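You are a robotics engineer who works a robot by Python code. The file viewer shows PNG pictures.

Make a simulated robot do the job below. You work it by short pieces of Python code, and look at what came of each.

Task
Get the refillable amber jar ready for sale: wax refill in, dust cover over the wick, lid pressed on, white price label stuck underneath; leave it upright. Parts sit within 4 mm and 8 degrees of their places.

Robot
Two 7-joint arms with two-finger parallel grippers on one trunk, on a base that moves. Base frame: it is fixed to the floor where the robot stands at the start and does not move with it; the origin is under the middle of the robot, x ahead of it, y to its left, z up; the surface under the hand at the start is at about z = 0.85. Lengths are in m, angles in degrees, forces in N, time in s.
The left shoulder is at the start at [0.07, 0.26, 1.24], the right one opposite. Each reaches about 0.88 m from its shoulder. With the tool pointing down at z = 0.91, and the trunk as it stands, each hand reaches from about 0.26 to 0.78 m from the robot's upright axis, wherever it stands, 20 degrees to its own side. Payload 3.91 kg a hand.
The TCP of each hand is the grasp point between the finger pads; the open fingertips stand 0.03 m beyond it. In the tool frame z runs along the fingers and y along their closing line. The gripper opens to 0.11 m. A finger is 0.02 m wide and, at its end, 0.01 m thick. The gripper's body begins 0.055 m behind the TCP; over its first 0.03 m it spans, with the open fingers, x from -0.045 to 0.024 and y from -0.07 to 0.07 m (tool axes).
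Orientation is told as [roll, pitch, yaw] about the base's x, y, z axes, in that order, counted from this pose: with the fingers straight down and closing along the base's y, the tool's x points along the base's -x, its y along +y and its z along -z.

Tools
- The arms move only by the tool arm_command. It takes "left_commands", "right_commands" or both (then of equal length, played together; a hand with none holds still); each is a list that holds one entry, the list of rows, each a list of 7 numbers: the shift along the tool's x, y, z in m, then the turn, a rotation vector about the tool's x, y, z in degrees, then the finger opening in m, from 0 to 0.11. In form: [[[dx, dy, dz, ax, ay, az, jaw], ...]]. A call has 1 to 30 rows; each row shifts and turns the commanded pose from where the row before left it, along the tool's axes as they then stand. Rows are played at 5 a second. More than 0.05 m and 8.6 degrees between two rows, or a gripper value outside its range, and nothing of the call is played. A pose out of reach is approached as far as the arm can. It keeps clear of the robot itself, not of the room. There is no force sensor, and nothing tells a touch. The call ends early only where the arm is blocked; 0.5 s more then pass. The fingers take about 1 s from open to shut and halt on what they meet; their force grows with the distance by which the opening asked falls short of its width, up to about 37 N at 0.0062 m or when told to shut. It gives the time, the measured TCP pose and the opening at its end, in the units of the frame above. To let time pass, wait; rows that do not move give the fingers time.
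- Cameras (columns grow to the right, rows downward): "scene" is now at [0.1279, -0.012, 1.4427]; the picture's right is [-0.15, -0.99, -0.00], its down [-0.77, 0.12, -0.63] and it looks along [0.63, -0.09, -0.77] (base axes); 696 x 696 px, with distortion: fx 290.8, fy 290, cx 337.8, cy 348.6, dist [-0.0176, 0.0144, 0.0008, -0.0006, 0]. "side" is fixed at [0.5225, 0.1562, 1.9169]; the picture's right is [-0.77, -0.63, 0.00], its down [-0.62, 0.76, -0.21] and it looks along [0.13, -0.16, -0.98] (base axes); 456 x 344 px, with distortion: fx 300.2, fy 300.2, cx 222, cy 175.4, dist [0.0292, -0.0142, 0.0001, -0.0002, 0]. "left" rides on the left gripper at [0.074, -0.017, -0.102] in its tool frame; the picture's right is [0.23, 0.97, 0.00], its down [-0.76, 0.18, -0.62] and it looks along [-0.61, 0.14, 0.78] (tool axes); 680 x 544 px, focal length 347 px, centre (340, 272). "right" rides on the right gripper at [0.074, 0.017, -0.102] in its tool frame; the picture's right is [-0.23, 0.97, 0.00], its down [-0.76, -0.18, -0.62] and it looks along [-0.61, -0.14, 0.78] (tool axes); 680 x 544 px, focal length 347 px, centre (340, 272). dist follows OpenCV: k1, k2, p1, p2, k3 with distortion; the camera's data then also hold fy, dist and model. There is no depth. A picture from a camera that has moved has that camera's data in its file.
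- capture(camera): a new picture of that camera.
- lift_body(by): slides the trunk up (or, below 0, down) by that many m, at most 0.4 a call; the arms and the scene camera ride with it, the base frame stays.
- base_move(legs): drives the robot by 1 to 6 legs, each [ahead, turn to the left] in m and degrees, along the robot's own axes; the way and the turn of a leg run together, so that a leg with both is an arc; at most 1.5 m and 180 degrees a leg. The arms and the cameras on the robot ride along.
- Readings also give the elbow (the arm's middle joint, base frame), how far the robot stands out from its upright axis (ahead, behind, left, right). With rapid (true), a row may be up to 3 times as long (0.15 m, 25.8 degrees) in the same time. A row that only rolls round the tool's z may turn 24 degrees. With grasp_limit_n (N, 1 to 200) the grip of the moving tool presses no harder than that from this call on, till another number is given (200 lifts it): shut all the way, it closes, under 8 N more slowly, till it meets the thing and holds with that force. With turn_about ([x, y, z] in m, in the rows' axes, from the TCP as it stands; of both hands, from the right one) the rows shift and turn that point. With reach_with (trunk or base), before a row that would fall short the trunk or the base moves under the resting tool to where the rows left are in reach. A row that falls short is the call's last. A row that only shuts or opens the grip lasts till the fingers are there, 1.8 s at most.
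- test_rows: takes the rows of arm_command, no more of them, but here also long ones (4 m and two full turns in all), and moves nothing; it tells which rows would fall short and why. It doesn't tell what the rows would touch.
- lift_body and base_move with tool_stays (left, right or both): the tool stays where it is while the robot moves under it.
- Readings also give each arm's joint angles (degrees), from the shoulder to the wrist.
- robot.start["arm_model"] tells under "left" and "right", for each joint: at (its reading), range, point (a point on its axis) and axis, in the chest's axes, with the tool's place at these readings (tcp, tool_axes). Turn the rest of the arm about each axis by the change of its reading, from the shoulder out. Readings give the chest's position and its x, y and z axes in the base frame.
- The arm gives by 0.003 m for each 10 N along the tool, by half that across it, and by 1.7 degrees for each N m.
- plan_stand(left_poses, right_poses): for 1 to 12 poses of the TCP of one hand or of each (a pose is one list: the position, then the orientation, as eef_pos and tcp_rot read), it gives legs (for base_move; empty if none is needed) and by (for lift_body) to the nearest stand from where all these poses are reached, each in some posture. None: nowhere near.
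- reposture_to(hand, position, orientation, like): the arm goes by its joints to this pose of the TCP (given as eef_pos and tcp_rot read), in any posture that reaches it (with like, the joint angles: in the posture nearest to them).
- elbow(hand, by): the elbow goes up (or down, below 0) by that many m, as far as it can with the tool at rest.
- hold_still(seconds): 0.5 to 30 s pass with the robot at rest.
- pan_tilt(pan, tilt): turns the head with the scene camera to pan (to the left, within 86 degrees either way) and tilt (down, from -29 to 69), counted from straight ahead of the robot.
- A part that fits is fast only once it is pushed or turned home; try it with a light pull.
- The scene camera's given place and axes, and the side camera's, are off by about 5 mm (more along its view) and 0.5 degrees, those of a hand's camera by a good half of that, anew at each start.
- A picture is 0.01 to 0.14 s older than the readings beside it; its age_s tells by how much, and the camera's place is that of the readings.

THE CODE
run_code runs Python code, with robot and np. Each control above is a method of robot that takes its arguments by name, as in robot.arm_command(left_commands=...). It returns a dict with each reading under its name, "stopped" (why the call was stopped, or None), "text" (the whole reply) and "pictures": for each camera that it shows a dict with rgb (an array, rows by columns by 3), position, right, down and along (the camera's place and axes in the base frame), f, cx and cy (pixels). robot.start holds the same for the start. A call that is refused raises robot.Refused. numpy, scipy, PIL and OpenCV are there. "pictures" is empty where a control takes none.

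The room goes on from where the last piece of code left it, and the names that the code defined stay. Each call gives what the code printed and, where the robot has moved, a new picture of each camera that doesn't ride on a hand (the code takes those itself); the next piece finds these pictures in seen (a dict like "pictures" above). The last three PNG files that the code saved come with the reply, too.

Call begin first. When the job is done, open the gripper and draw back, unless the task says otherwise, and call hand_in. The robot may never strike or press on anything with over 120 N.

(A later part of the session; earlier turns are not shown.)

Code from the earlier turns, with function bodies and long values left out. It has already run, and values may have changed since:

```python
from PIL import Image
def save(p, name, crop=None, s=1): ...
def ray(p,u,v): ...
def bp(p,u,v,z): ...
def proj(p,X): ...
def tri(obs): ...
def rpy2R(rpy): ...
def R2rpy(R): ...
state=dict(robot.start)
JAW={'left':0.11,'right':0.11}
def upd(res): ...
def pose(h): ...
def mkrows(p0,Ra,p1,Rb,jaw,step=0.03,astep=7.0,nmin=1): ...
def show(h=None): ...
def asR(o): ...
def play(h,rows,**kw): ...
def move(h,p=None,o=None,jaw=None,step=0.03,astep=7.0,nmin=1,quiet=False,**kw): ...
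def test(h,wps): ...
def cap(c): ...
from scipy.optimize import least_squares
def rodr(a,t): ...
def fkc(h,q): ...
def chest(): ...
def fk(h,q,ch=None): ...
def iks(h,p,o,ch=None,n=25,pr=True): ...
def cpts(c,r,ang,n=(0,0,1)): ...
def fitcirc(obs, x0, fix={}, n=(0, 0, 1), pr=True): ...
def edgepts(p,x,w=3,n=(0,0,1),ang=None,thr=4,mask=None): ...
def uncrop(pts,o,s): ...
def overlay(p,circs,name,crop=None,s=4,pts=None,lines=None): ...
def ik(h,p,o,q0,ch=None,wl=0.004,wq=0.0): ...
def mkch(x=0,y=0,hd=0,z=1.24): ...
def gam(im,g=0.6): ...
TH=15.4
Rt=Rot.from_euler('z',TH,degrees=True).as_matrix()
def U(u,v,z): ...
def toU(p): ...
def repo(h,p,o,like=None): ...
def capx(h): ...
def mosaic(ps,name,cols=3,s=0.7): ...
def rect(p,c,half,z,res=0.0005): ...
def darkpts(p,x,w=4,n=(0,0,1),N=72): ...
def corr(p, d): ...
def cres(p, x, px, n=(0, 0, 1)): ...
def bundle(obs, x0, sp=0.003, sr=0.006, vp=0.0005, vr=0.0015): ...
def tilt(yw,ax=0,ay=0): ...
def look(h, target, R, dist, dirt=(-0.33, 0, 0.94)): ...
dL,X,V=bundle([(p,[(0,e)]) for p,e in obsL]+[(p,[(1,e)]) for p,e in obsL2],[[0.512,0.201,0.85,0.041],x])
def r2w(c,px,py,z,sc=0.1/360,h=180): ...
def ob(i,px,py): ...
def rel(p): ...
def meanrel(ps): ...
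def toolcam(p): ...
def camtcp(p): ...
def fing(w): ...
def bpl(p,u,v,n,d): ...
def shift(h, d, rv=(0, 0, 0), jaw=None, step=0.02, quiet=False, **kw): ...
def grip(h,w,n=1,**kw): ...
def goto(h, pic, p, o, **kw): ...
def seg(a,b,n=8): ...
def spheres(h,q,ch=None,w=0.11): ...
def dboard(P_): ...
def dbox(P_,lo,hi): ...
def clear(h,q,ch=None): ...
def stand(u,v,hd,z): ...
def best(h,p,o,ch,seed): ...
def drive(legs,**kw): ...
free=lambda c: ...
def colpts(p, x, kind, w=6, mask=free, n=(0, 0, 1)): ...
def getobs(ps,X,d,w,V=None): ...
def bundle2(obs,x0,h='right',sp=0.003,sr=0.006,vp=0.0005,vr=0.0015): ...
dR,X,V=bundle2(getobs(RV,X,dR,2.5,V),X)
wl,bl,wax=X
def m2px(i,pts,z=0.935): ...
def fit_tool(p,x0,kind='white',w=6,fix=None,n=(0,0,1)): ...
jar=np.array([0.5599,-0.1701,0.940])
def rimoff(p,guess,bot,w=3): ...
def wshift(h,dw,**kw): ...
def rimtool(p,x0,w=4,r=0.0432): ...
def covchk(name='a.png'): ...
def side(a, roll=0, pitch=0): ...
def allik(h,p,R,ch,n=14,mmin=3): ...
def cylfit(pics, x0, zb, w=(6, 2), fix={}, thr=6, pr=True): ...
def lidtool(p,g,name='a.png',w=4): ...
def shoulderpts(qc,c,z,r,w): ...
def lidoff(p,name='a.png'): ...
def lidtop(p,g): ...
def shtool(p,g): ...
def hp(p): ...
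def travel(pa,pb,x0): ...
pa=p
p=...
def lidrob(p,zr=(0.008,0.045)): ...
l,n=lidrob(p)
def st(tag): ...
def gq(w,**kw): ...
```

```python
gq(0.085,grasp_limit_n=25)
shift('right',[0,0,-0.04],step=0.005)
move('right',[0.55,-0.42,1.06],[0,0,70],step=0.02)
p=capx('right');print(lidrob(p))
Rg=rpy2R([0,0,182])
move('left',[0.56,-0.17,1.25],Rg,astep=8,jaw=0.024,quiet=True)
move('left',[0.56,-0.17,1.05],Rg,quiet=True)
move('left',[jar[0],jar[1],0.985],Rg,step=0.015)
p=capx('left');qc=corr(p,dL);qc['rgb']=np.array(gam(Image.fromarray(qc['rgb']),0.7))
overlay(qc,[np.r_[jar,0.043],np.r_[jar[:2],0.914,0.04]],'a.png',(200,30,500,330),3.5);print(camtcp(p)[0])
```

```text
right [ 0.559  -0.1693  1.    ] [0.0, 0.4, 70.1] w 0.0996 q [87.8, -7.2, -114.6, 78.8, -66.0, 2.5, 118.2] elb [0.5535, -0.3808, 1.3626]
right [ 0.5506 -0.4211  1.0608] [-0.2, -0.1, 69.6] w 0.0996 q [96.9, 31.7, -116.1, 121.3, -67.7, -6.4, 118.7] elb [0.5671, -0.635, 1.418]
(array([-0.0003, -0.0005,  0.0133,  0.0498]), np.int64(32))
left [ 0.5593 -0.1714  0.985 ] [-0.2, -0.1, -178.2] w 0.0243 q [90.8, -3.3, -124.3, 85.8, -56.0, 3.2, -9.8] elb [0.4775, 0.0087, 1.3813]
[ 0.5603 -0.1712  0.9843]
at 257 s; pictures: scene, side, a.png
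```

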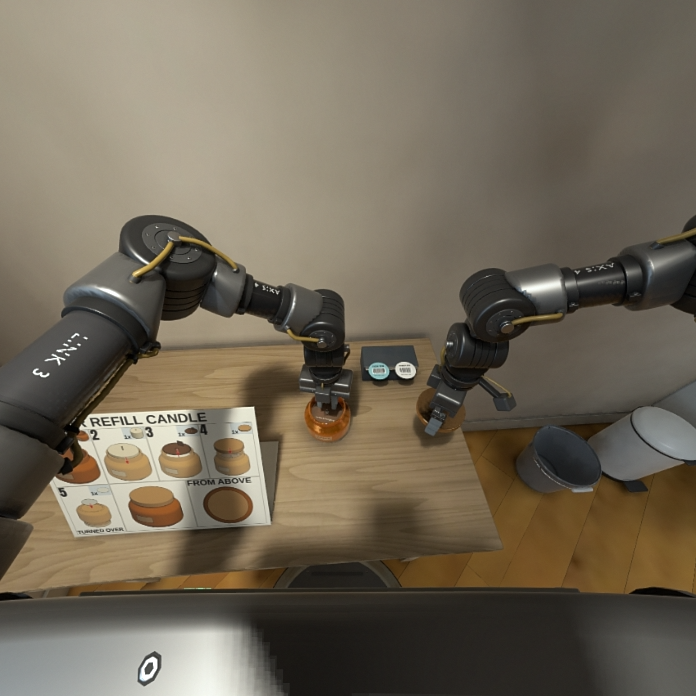

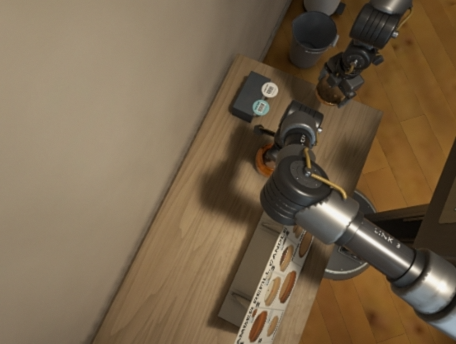

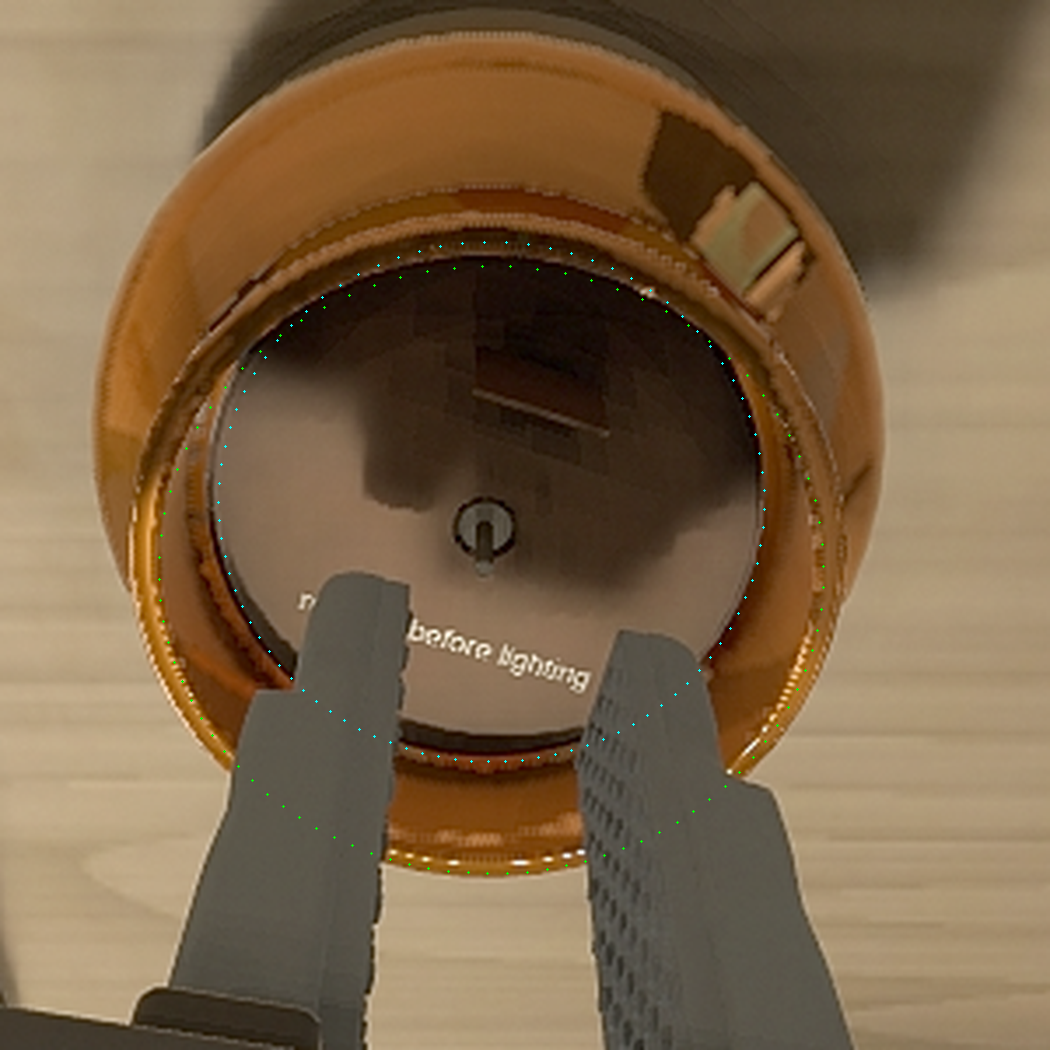

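```python
shift('left',[0.0005,0,0.035],step=0.006)
for i in range(4):
    shift('left',[0,0,0.003],step=0.001)
upd(robot.hold_still(seconds=0.7))
shift('left',[0,0,-0.05],step=0.006)
p=capx('left');qc=corr(p,dL);qc['rgb']=np.array(gam(Image.fromarray(qc['rgb']),0.7))
overlay(qc,[np.r_[jar,0.043],np.r_[jar[:2],0.914,0.04]],'a.png',(200,30,500,330),3.5);print(camtcp(p)[0])
```

```text
left [ 0.5605 -0.1703  0.9502] [-0.2, -0.1, -178.2] w 0.0243 q [86.7, -4.2, -126.2, 81.2, -54.1, 2.0, -12.5] elb [0.4796, 0.0037, 1.3521]
left [ 0.5596 -0.1705  0.9477] [-0.2, -0.2, -178.2] w 0.0243 q [86.4, -4.3, -126.4, 81.0, -54.0, 1.8, -12.6] elb [0.4791, 0.0024, 1.3508]
left [ 0.5603 -0.171   0.9449] [-0.1, -0.1, -178.2] w 0.0238 q [86.1, -4.4, -126.5, 80.5, -53.8, 1.8, -12.8] elb [0.4774, -0.0003, 1.3503]
left [ 0.5603 -0.171   0.9448] [0.1, 0.0, -178.3] w 0.0238 q [86.0, -4.4, -126.5, 80.4, -53.7, 1.7, -12.9] elb [0.4774, -0.0003, 1.3503]
left [ 0.5603 -0.171   0.9448] [0.1, 0.0, -178.3] w 0.0238 q [85.9, -4.3, -126.5, 80.3, -53.7, 1.7, -13.0] elb [0.4767, -0.0013, 1.3487]
left [ 0.5598 -0.1705  0.9876] [0.0, -0.1, -178.3] w 0.0241 q [91.3, -3.3, -124.5, 86.0, -55.7, 3.7, -9.6] elb [0.4801, 0.005, 1.3838]
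[ 0.5602 -0.1711  0.9892]
at 265 s; pictures: scene, side, a.png
```

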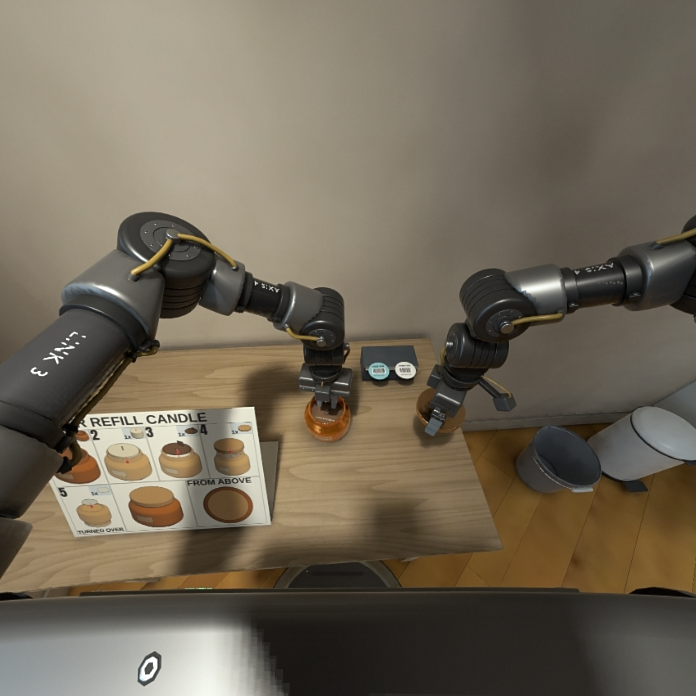

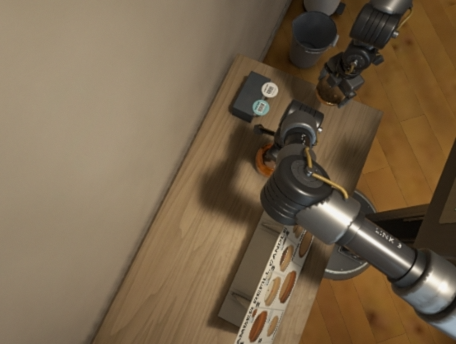

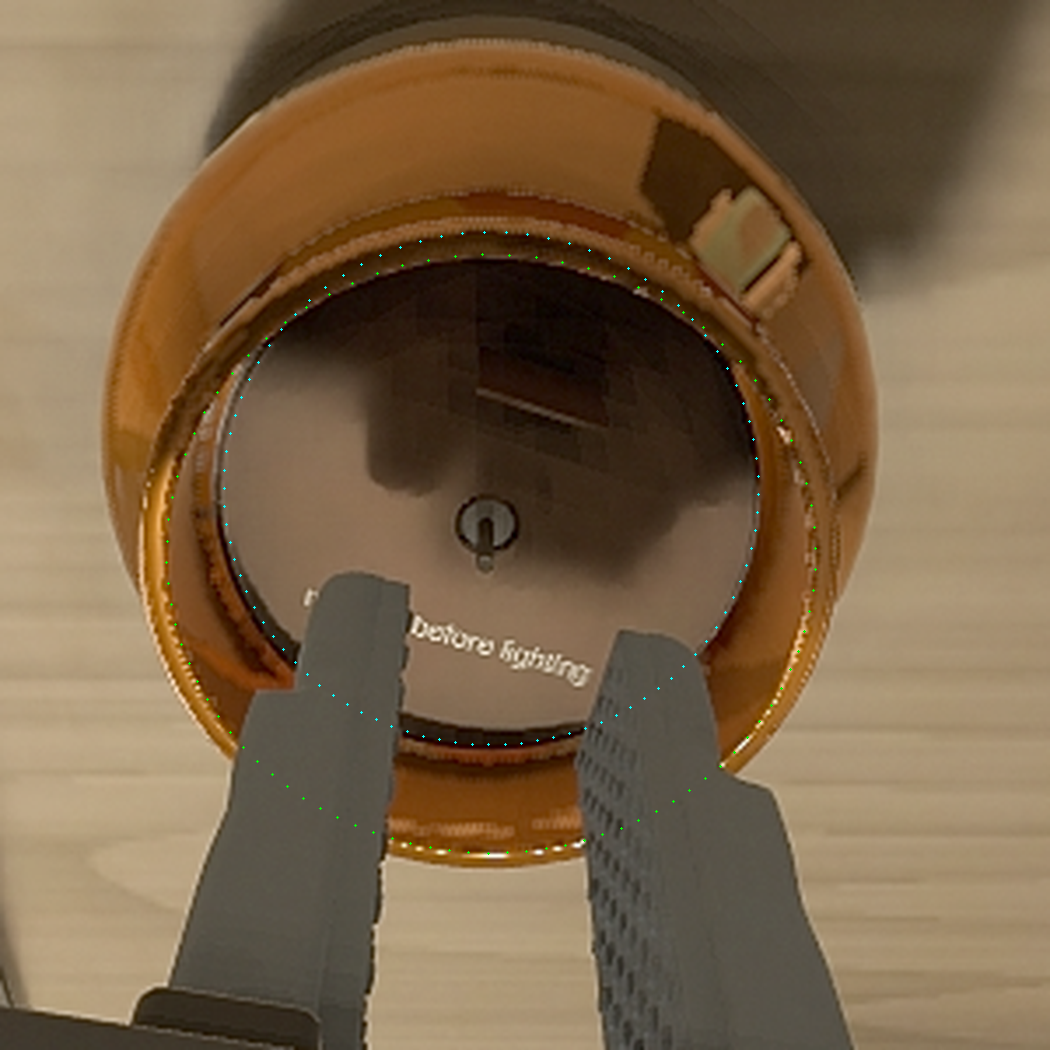

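```python
Rg=rpy2R([0,0,92.5])
move('left',[0.5837,-0.1690,0.98],Rg,jaw=0.009,astep=8)
p=capx('left');goto('left',p,[0.5839,-0.1692,0.9555],Rg,step=0.004)
p0=capx('left');print(camtcp(p0)[0])
grip('left',0.0,grasp_limit_n=1);upd(robot.hold_still(seconds=1.5))
p1=capx('left')
shift('left',[0,0,-0.005],step=0.001)
p2=capx('left')
mosaic([np.array(gam(Image.fromarray(p['rgb'][110:330,280:520]))) for p in (p0,p1,p2)],'a.png',3,2)
```

```text
left [ 0.5839 -0.1694  0.9814] [0.0, -0.5, 92.7] w 0.01 q [92.5, -6.0, -128.7, 79.9, -52.2, 8.8, -100.6] elb [0.481, -0.0091, 1.3856]
left [ 0.5814 -0.1683  0.9547] [-0.1, 0.0, 92.4] w 0.01 q [87.2, -5.2, -126.9, 76.5, -53.4, 5.2, -104.7] elb [0.4787, -0.0054, 1.3596]
[ 0.5831 -0.1679  0.9551]
left [ 0.5815 -0.1684  0.9549] [-0.1, 0.0, 92.4] w 0.001 q [87.2, -5.2, -126.9, 76.5, -53.5, 5.2, -104.6] elb [0.4803, -0.0031, 1.3581]
left [ 0.5826 -0.1676  0.9597] [-0.1, 0.0, 92.4] w 0.001 q [87.8, -5.0, -126.6, 77.1, -53.8, 5.3, -104.4] elb [0.4792, -0.0035, 1.3614]
at 273 s; pictures: scene, side, a.png
```

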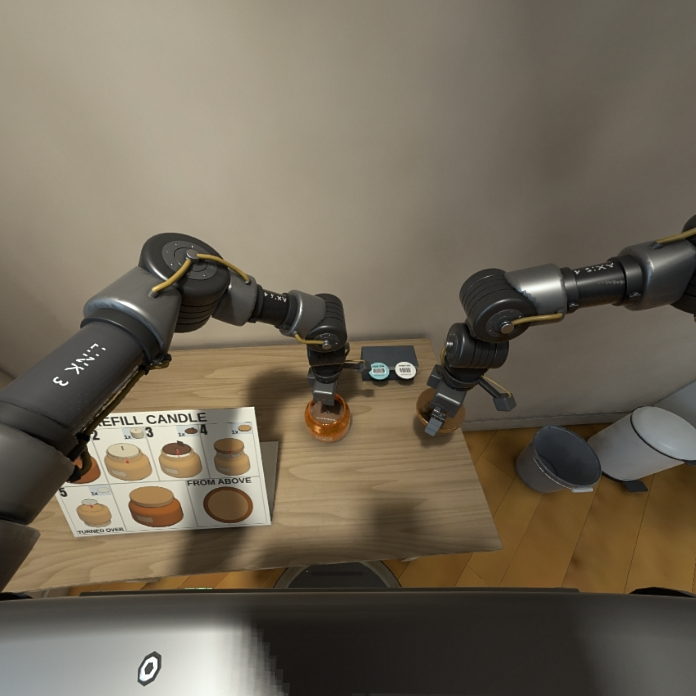

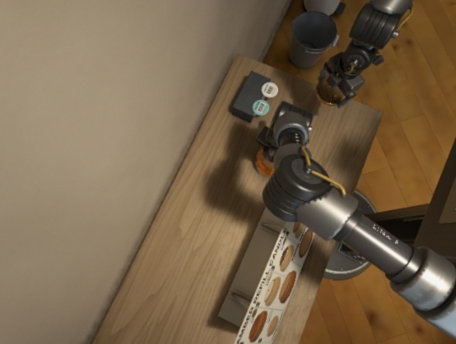

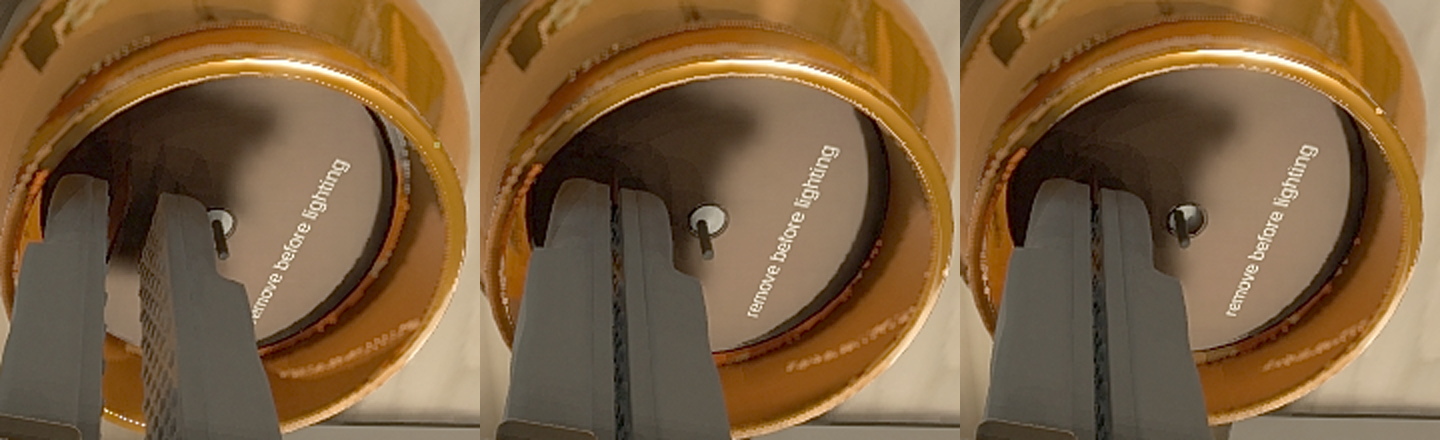

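```python
shift('left',[0.0003,-0.001,0.0055],step=0.001)
p1=capx('left')
grip('left',0.007,grasp_limit_n=200)
shift('left',[0,0,-0.04],step=0.006,quiet=True)
move('left',[0.565,-0.165,1.02],None,jaw=0.08,quiet=True)
p=capx('left');CovRef=p
mosaic([np.array(gam(Image.fromarray(x_))) for x_ in (p1['rgb'][110:330,280:520],p['rgb'][40:260,235:475])],'a.png',2,3)
move('left',[0.56,-0.15,1.22],None,quiet=True)
move('left',[0.47,0.02,1.27],[0,0,110])
```

```text
left [ 0.584  -0.1676  0.9541] [-0.1, 0.0, 92.4] w 0.001 q [87.1, -5.4, -127.0, 75.8, -53.4, 5.6, -105.0] elb [0.478, -0.0067, 1.3574]
left [ 0.5842 -0.1677  0.9539] [0.0, 0.0, 92.4] w 0.0076 q [87.1, -5.4, -127.0, 75.7, -53.4, 5.6, -105.1] elb [0.479, -0.0057, 1.3557]
left [0.4722 0.0192 1.2705] [-0.3, 0.2, 109.7] w 0.0801 q [128.5, 33.1, -114.9, 123.8, -69.9, 24.7, -83.6] elb [0.3292, 0.213, 1.5891]
at 283 s; pictures: scene, side, a.png
```

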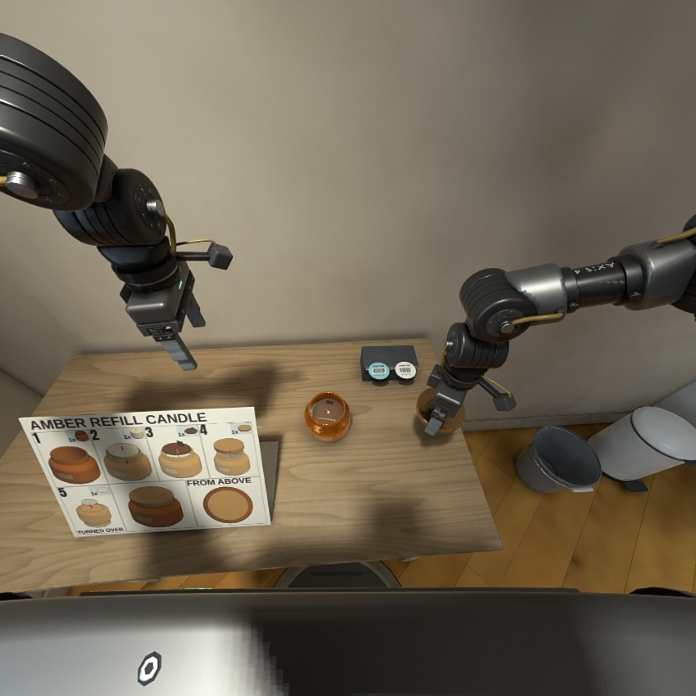

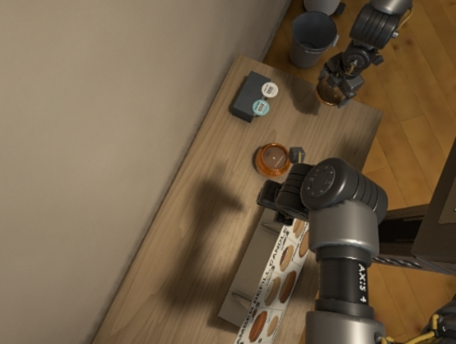

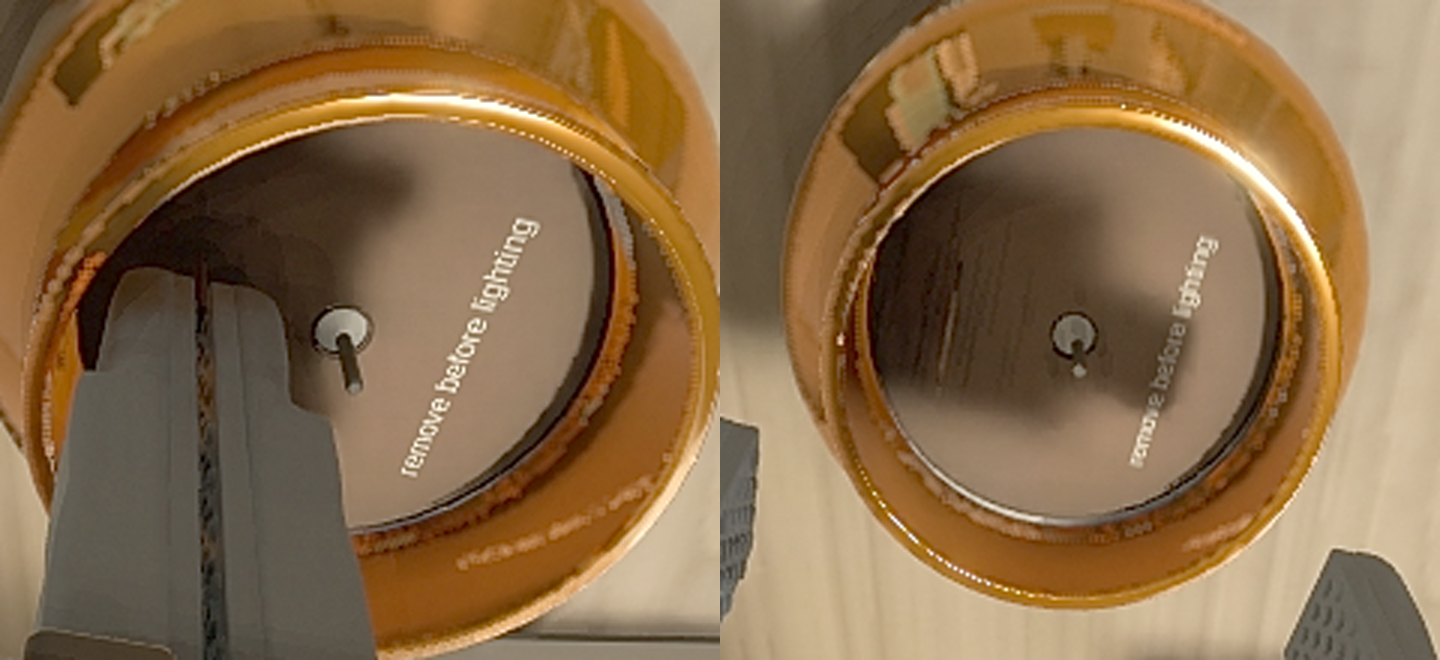

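```python
Rg=rpy2R([0,0,70])
p=capx('right');lidT=lidtool(p,[0,-0.0003,0.0135,0.0498],None,w=3)
move('right',[0.56,-0.17,1.03],Rg,step=0.02,quiet=True)
p=capx('right');goto('right',p,jar+[0,0,0.02]-Rg@(lidT[:3]+[0,0,0.013]),Rg,step=0.01,quiet=True)
for dz in (0.012,0.005):
    p=capx('right');d=lidoff(p);shift('right',[d[0]*0.8,d[1]*0.8,dz],step=0.003,quiet=True)
p=capx('right');d=lidoff(p)
```

```text
lid tool [ 0.0005 -0.0002  0.0126  0.0498] 0.44
fit [ 0.5587 -0.169   0.9038  0.0598] rms 0.46 n 46
lid bottom [ 0.5599 -0.1706  0.9587] to go (tool) [-0.0011  0.0017  0.0187] [-0.0442  0.1222 70.2456]
fit [ 0.5595 -0.1694  0.9038  0.0598] rms 0.36 n 46
lid bottom [ 0.559  -0.1695  0.9474] to go (tool) [-0.0002 -0.0004  0.0074] [-0.0574  0.1444 70.1833]
fit [ 0.5582 -0.1708  0.9038  0.0598] rms 0.42 n 47
lid bottom [ 0.5585 -0.1716  0.9428] to go (tool) [-0.0006  0.0005  0.0028] [-0.0237  0.1628 70.2028]
at 289 s; pictures: scene, side, a.png
```

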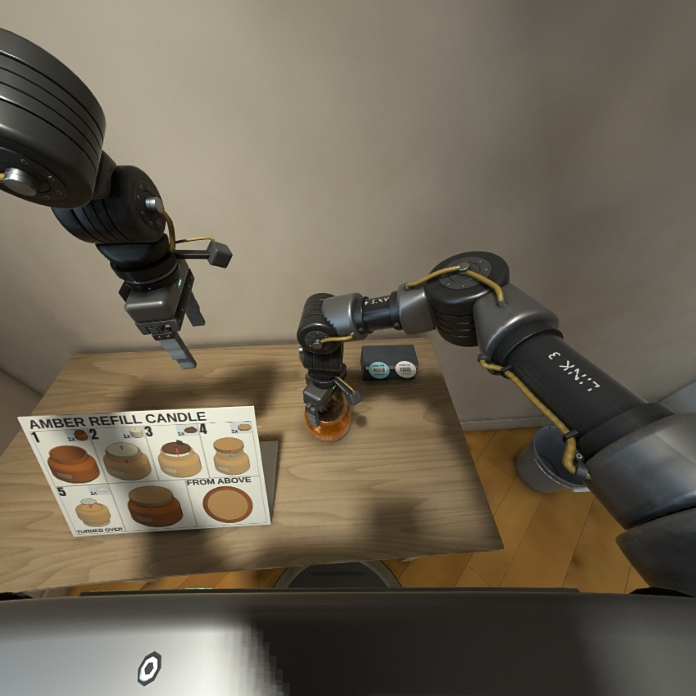

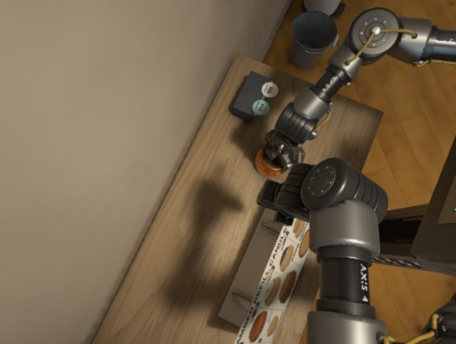

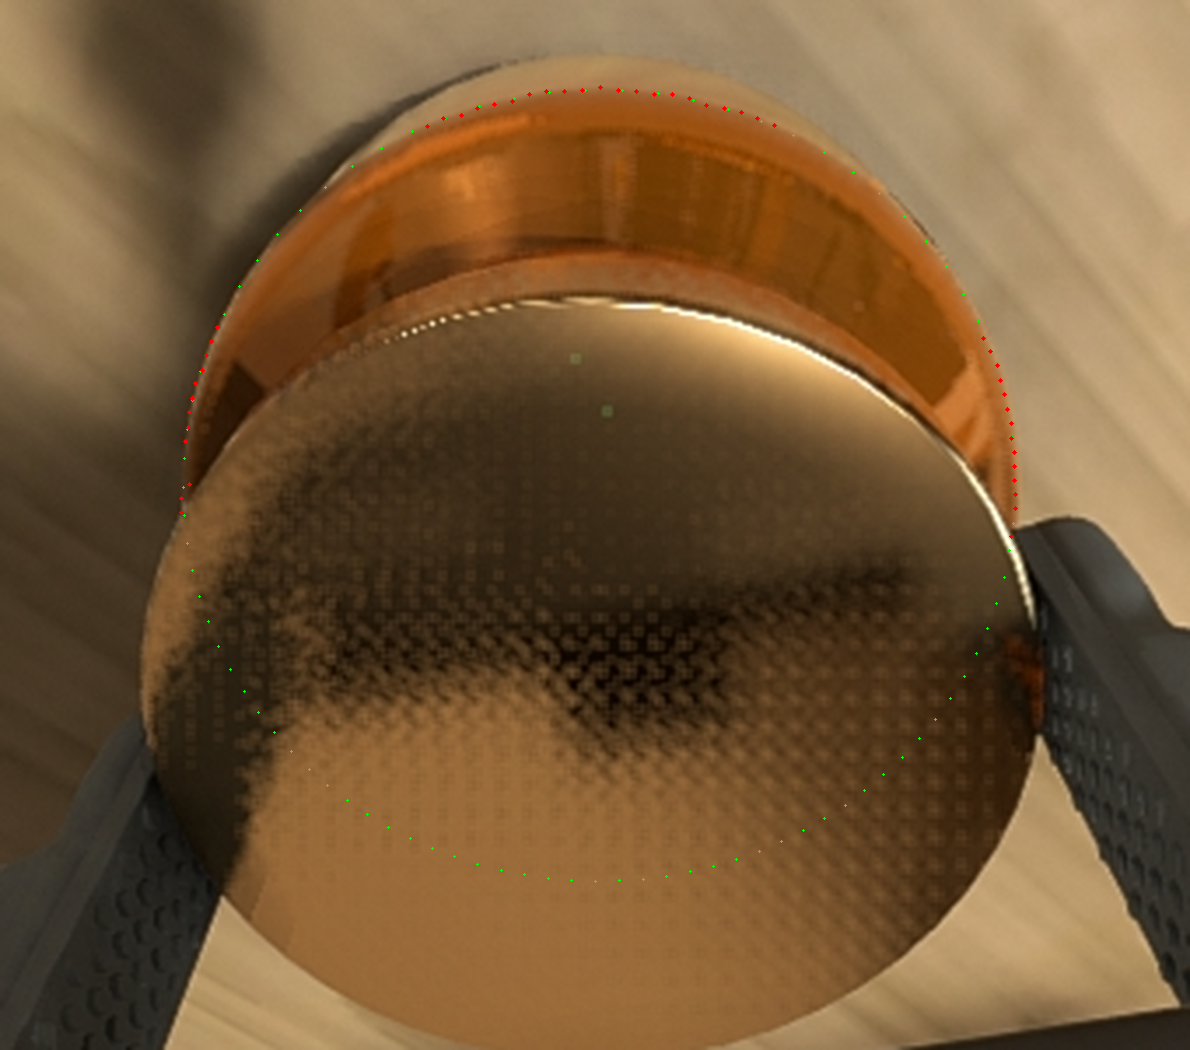

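```python
shift('right',[-0.0003,0.0003,0.0165],step=0.0015)
gq(0.11,grasp_limit_n=200)
shift('right',[0,0,-0.026],step=0.006)
gq(0.04)
z=state['right_eef_pos'][2]
shift('right',[0,0,z-0.9735],step=0.002)
shift('right',[0,0,0.011],step=0.001)
upd(robot.hold_still(seconds=0.7))
shift('right',[0,0,-0.025],step=0.004)
gq(0.11)
p=capx('right');l,n=lidrob(p,(0.035,0.055));t,R=camtcp(p);s1=shtool(p,l+[0,0,0.037,0.01]);print(l,n,s1,'lid top',t+R@l[:3],s1[2]-l[2])
overlay(toolcam(p),[l,s1],'a.png',(170,30,510,360),3)
```

```text
right [ 0.5604 -0.1687  0.9544] [0.0, 0.2, 70.2] w 0.0996 q [81.8, -8.2, -115.7, 72.3, -64.4, -0.5, 113.5] elb [0.5441, -0.3758, 1.3235]
right [ 0.5613 -0.1689  0.9793] [0.0, 0.1, 70.2] w 0.11 q [85.4, -7.6, -115.1, 76.3, -65.4, 1.3, 116.4] elb [0.5484, -0.3809, 1.3467]
right [ 0.5602 -0.1676  0.9741] [0.0, 0.2, 70.2] w 0.0401 q [84.7, -7.9, -115.4, 75.4, -65.1, 1.1, 115.9] elb [0.5484, -0.3815, 1.3408]
right [ 0.5602 -0.1679  0.9736] [0.0, 0.0, 70.2] w 0.0401 q [84.5, -7.9, -115.4, 74.8, -65.0, 1.0, 115.4] elb [0.5492, -0.3767, 1.3374]
right [ 0.5594 -0.1679  0.9884] [0.0, 0.4, 70.2] w 0.0401 q [85.9, -7.2, -113.9, 77.0, -66.6, 1.2, 116.6] elb [0.5514, -0.3825, 1.3506]
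[-0.     -0.0003  0.0459  0.0498] 40 [0.0008 0.0004 0.0829 0.0598] lid top [ 0.5606 -0.1691  0.9414] 0.0370281047439791
at 302 s; pictures: scene, side, a.png
```

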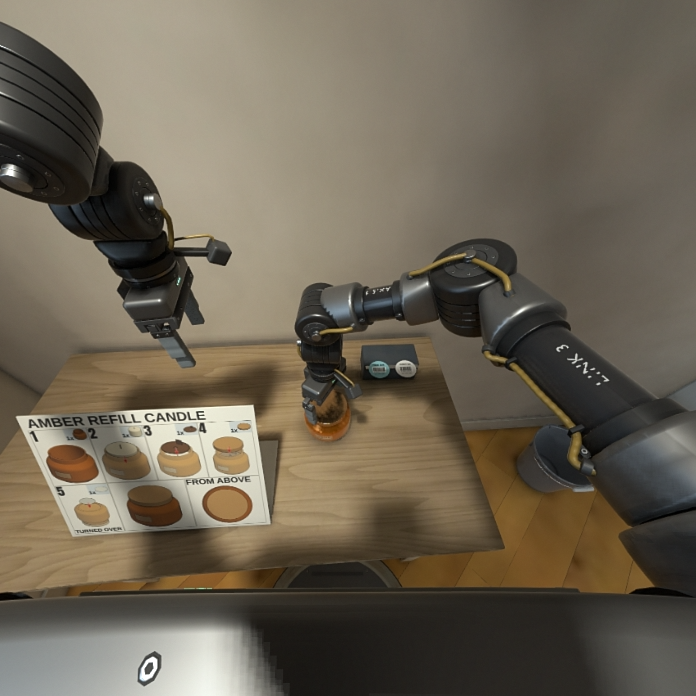

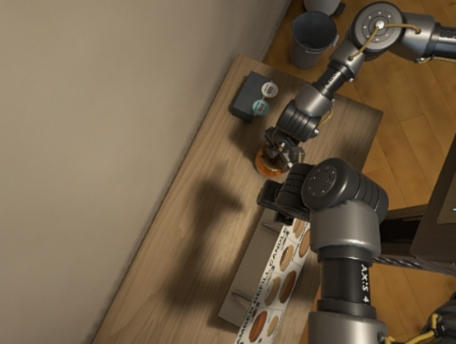

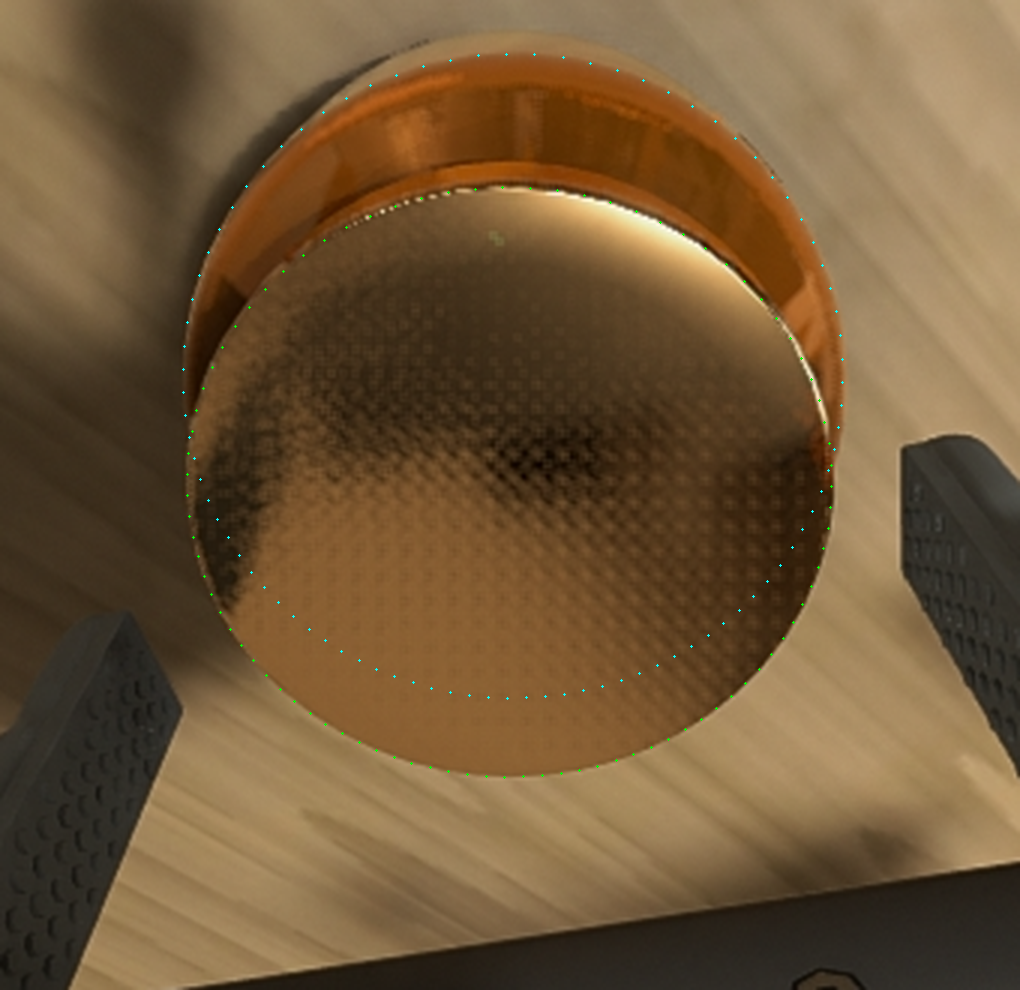

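```python
def vert(a,up=1,pitch=0):
    # tool z at heading a (table frame), raised by pitch; tool y up (1) or down (-1)
    c,s=np.cos(np.radians(pitch)),np.sin(np.radians(pitch))
    hz=U(np.cos(np.radians(a)),np.sin(np.radians(a)),0);Z=np.array([0,0,1.]);zt=c*hz+s*Z;yt=up*(c*Z-s*hz)
    return np.stack([np.cross(yt,zt),yt,zt],1)
def Rgrip(J,a): R=vert(a,1);return U(*J)+R@[-0.042,0,-0.005],R
def Lsup(J,a): R=vert(a,-1);return U(*J)+R@[0,0,-0.021],R
def Lpin(a): R=vert(a,1);return wl[:3]-R[:,2]*0.035,R
print(toU(wl[:3]),toU(bl[:3]))
for stn in [(-0.12,-0.62,0,1.39),(-0.2,-0.62,0,1.39),(-0.2,-0.62,0,1.3),(-0.2,-0.55,0,1.33),(-0.15,-0.55,0,1.33),(-0.2,-0.68,0,1.33)]:
    ch=stand(*stn);print(stn)
    for nm,h,(p_,R_) in [('R1','right',Rgrip((0.33,-0.64,0.896),15)),('R2','right',Rgrip((0.38,-0.57,0.96),40)),('L1','left',Lpin(-15)),('L2','left',Lsup((0.38,-0.57,0.96),-50))]:
        b=None
        for j7 in (-60,100):
            r_=ik(h,p_,R_,[25,15,-90,85,45,0,j7],ch)
            if b is None or (r_[1]>0.002,-r_[2])<(b[1]>0.002,-b[2]): b=r_
        q,e,m=b;print('  ',nm,q.round(),round(e,3),round(m),toU(fk(h,q,ch)[2][3]).round(2),{k:float(v) for k,v in clear(h,q,ch).items()})
```

```text
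[ 0.6047 -0.539   0.9249] [ 0.6077 -0.4635  0.9249]
(-0.12, -0.62, 0, 1.39)
   R1 [ -2.  10. -56.  81.  42.  11. 105.] 0.0 33 [-0.04 -0.92  1.01] {'board': 0.436, 'wall': 0.498, 'table': 0.026}
   R2 [ 20.  17. -70.  84.  26.   2. 118.] 0.0 40 [ 0.08 -0.96  1.05] {'board': 0.417, 'wall': 0.411, 'table': 0.026}
   L1 [ 33.   5. -71.  41.  42.   5. -40.] 0.0 28 [ 0.16 -0.36  1.08] {'board': 0.193, 'wall': 0.267, 'table': -0.011}
   L2 [ 14.  30. -60.  92.  10.  12. 119.] 0.0 52 [ 0.05 -0.19  1.06] {'board': 0.155, 'wall': 0.436, 'table': 0.024}
(-0.2, -0.62, 0, 1.39)
   R1 [ 10.   8. -58.  70.  42.   8. 114.] 0.0 31 [-0.05 -0.91  1.02] {'board': 0.436, 'wall': 0.498, 'table': 0.026}
   R2 [ 27.  12. -66.  69.  20.   7. 125.] 0.0 35 [ 0.05 -0.93  1.06] {'board': 0.417, 'wall': 0.411, 'table': 0.026}
   L1 [ 43.  -9. -12.  11.  -0.  34. -88.] 0.014 9 [ 0.15 -0.42  1.14] {'board': 0.229, 'wall': 0.276, 'table': -0.001}
   L2 [ 20.  24. -52.  79.  -1.  17. 120.] 0.0 47 [ 0.01 -0.23  1.06] {'board': 0.164, 'wall': 0.436, 'table': 0.024}
(-0.2, -0.62, 0, 1.3)
   R1 [  9.  13. -57.  92.  41.  -7. 103.] 0.0 36 [-0.06 -0.94  0.93] {'board': 0.436, 'wall': 0.498, 'table': 0.026}
   R2 [ 30.  18. -65.  88.  17.  -8. 124.] 0.0 41 [ 0.07 -0.97  0.99] {'board': 0.417, 'wall': 0.411, 'table': 0.026}
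   L1 [ 47.   7. -79.  43.  37.  -7. -30.] 0.0 30 [ 0.15 -0.34  1.04] {'board': 0.18, 'wall': 0.267, 'table': -0.011}
   L2 [ 24.  30. -54.  96.   0.   3. 127.] 0.0 45 [ 0.03 -0.19  1.  ] {'board': 0.146, 'wall': 0.436, 'table': 0.024}
(-0.2, -0.55, 0, 1.33)
   R1 [  5.  19. -51.  90.  35.  -0. 110.] 0.0 42 [-0.08 -0.91  0.97] {'board': 0.436, 'wall': 0.498, 'table': 0.026}
   R2 [ 24.  23. -54.  87.   9.   1. 123.] 0.0 46 [ 0.03 -0.93  1.01] {'board': 0.417, 'wall': 0.411, 'table': 0.026}
   L1 [ 41. -13. -26.  24.  14.  22. -77.] 0.0 10 [ 0.13 -0.39  1.07] {'board': 0.218, 'wall': 0.267, 'table': -0.011}
   L2 [ 25.  21. -59.  88.   4.   3. 123.] 0.0 44 [ 0.04 -0.18  1.01] {'board': 0.143, 'wall': 0.436, 'table': 0.024}
(-0.15, -0.55, 0, 1.33)
   R1 [ -2.  20. -49.  97.  36.   1. 105.] 0.0 43 [-0.07 -0.92  0.97] {'board': 0.436, 'wall': 0.498, 'table': 0.026}
   R2 [ 19.  26. -58.  96.  15.  -3. 121.] 0.0 48 [ 0.05 -0.95  1.  ] {'board': 0.417, 'wall': 0.411, 'table': 0.026}
   L1 [ 42.   0. -82.  42.  44.  -9. -35.] 0.0 23 [ 0.17 -0.32  1.05] {'board': 0.151, 'wall': 0.267, 'table': -0.011}
   L2 [ 21.  24. -63.  97.  10.  -1. 120.] 0.0 47 [ 0.06 -0.16  1.  ] {'board': 0.132, 'wall': 0.436, 'table': 0.024}
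(-0.2, -0.68, 0, 1.33)
   R1 [ 12.   5. -64.  79.  47.  -3. 106.] 0.0 28 [-0.04 -0.94  0.96] {'board': 0.436, 'wall': 0.498, 'table': 0.026}
   R2 [ 34.   9. -74.  76.  25.  -6. 126.] 0.0 32 [ 0.09 -0.97  1.02] {'board': 0.417, 'wall': 0.411, 'table': 0.026}
   L1 [ 42.   9. -66.  39.  31.   6. -37.] 0.0 32 [ 0.13 -0.39  1.06] {'board': 0.214, 'wall': 0.267, 'table': -0.011}
   L2 [ 21.  35. -50.  92.  -2.  13. 128.] 0.0 44 [ 0.   -0.22  1.03] {'board': 0.161, 'wall': 0.436, 'table': 0.024}
at 302 s; pictures: none, as the robot has not moved
```

```python
J0=toU([0.560,-0.1697,0.85]);J1=np.array([0.33,-0.60,0.85]);dv=(J1-J0)/np.linalg.norm(J1-J0)
ywp=np.degrees(np.arctan2(dv[1],dv[0]))+TH+180;print(J0,dv,ywp)
Rp=rpy2R([0,0,ywp]);print(Rt.T@Rp[:,0])
s0=U(*(J0-dv*0.07));s1_=U(*(J1-dv*0.052))
qq=state['right_joint angles']
for p_,z in ((s0,1.0),(s0,0.902),((s0+s1_)/2,0.902),(s1_,0.902)):
    qq,e,m=ik('right',[p_[0],p_[1],z],Rp,qq);print(qq.round(),round(e,3),round(m),{k:float(v) for k,v in clear('right',qq).items()})
JAW['right']=0.09
test('right',[([s0[0],s0[1],1.0],Rp),([s0[0],s0[1],0.902],Rp),([s1_[0],s1_[1],0.902],Rp)])
```

```text
[ 0.4948 -0.3123  0.85  ] [-0.4971 -0.8677  0.    ] 75.58923955782195
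[-0.4971 -0.8677  0.    ]
[  86.  -19. -116.   55.  -68.   10.  103.] 0.0 4 {'board': 0.064, 'wall': 0.177, 'table': 0.199}
[ 46. -20. -32.  36. -60. -78.  31.] 0.0 3 {'board': 0.094, 'wall': 0.177, 'table': 0.101}
[  13.   -4.  -32.   95.   14. -108.  -45.] 0.0 7 {'board': 0.167, 'wall': 0.264, 'table': 0.101}
[  -4.    4.  -11.  116.    9. -111.  -61.] 0.0 4 {'board': 0.309, 'wall': 0.351, 'table': 0.101}
right hand would fall short: row 2 (row 2: joint 2 at its end (1 is at the shoulder); short by 0.008 m and 0.0 degrees; another posture of the arm reaches the last pose; with reach_with the robot looks for a place from which the rows are in reach)
at 302 s; pictures: scene, side
```

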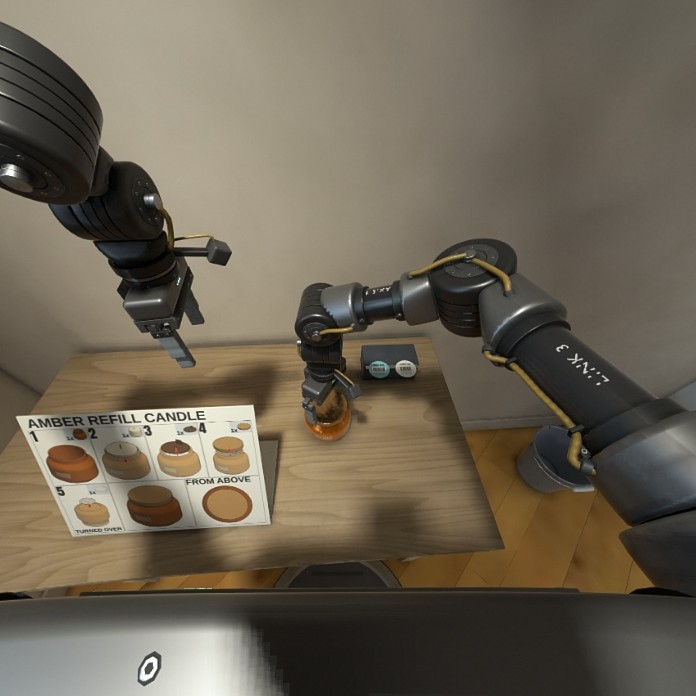

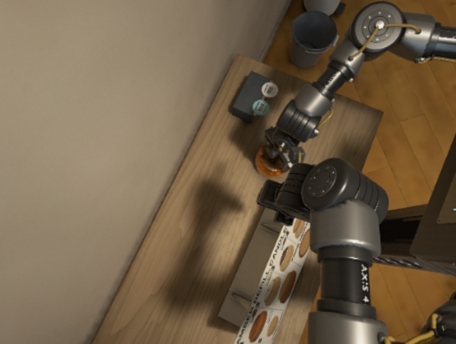

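```python
move('right',[0.57,-0.27,1.06],Rp,jaw=0.09)
drive([[0,12]])
upd(robot.pan_tilt(pan=-25,tilt=52))
test('right',[([s0[0],s0[1],1.0],Rp),([s0[0],s0[1],0.902],Rp),([s1_[0],s1_[1],0.902],Rp)])
move('right',[s0[0],s0[1],1.0],Rp)
p=capx('right')
overlay(corr(p,dR),[[0.56,-0.1697,0.9414,0.0498],[0.56,-0.1697,0.9038,0.0598]],'a.png',None,1.5)
```

```text
right [ 0.5718 -0.2716  1.0585] [0.2, -0.3, 75.3] w 0.0899 q [93.9, 10.3, -110.4, 100.4, -69.6, 0.4, 115.5] elb [0.5807, -0.4958, 1.4053]
stopped None base [ 0.0051 -0.3029  0.    ] 7.9 chest z 1.391
every row is in reach
right [ 0.579  -0.1019  0.9973] [0.1, 0.2, 75.9] w 0.0899 q [86.2, -1.0, -112.5, 75.2, -67.5, 2.1, 114.8] elb [0.5815, -0.3177, 1.3538]
at 308 s; pictures: scene, side, a.png
```

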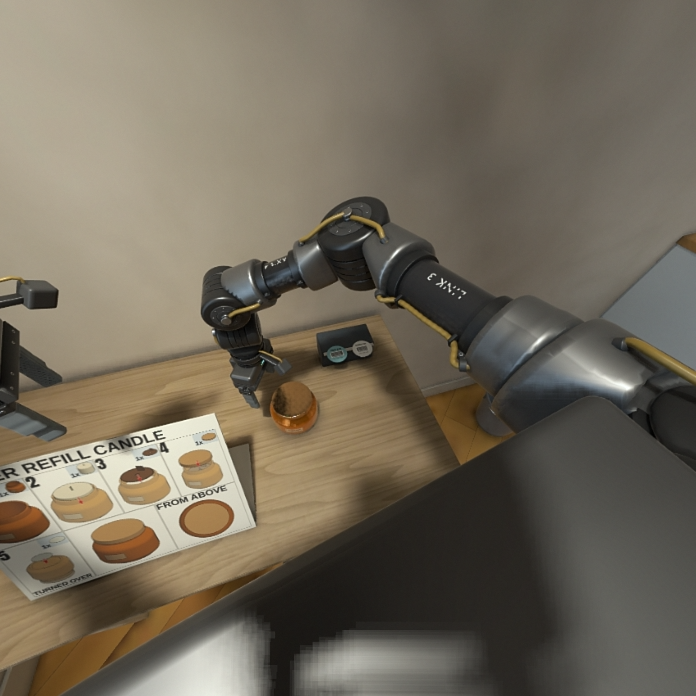

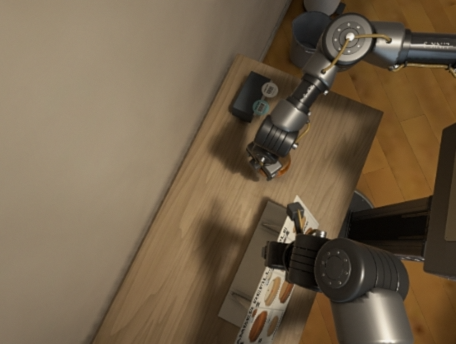

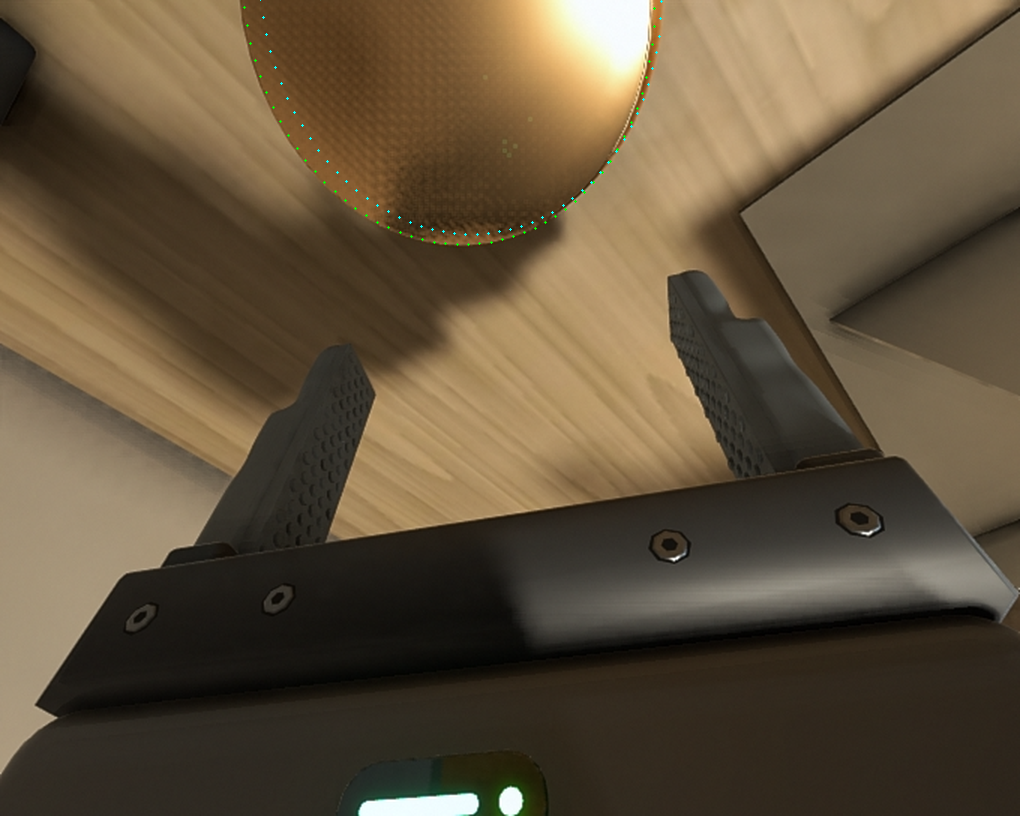

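```python
move('right',[s0[0],s0[1],0.900],Rp,step=0.012)
shift('right',[0.018,0,0],step=0.003,quiet=True)
shift('right',[0.05,0,0],step=0.004)
p=capx('right');t,R=camtcp(p);c_=t+R@[0.05,0,0]
overlay(corr(p,dR),[[c_[0],c_[1],0.9414,0.0498],[c_[0],c_[1],0.9038,0.0598]],'a.png',None,1.5)
```

```text
right [ 0.5769 -0.1011  0.8997] [0.1, 0.1, 75.3] w 0.0899 q [76.4, -4.9, -118.9, 62.2, -59.5, 0.4, 108.7] elb [0.5591, -0.3019, 1.2866]
right [ 0.5575 -0.1668  0.9019] [0.0, -0.1, 75.4] w 0.0902 q [77.2, 5.7, -118.3, 81.5, -58.9, -8.5, 114.8] elb [0.594, -0.3627, 1.2899]
at 315 s; pictures: scene, side, a.png
```

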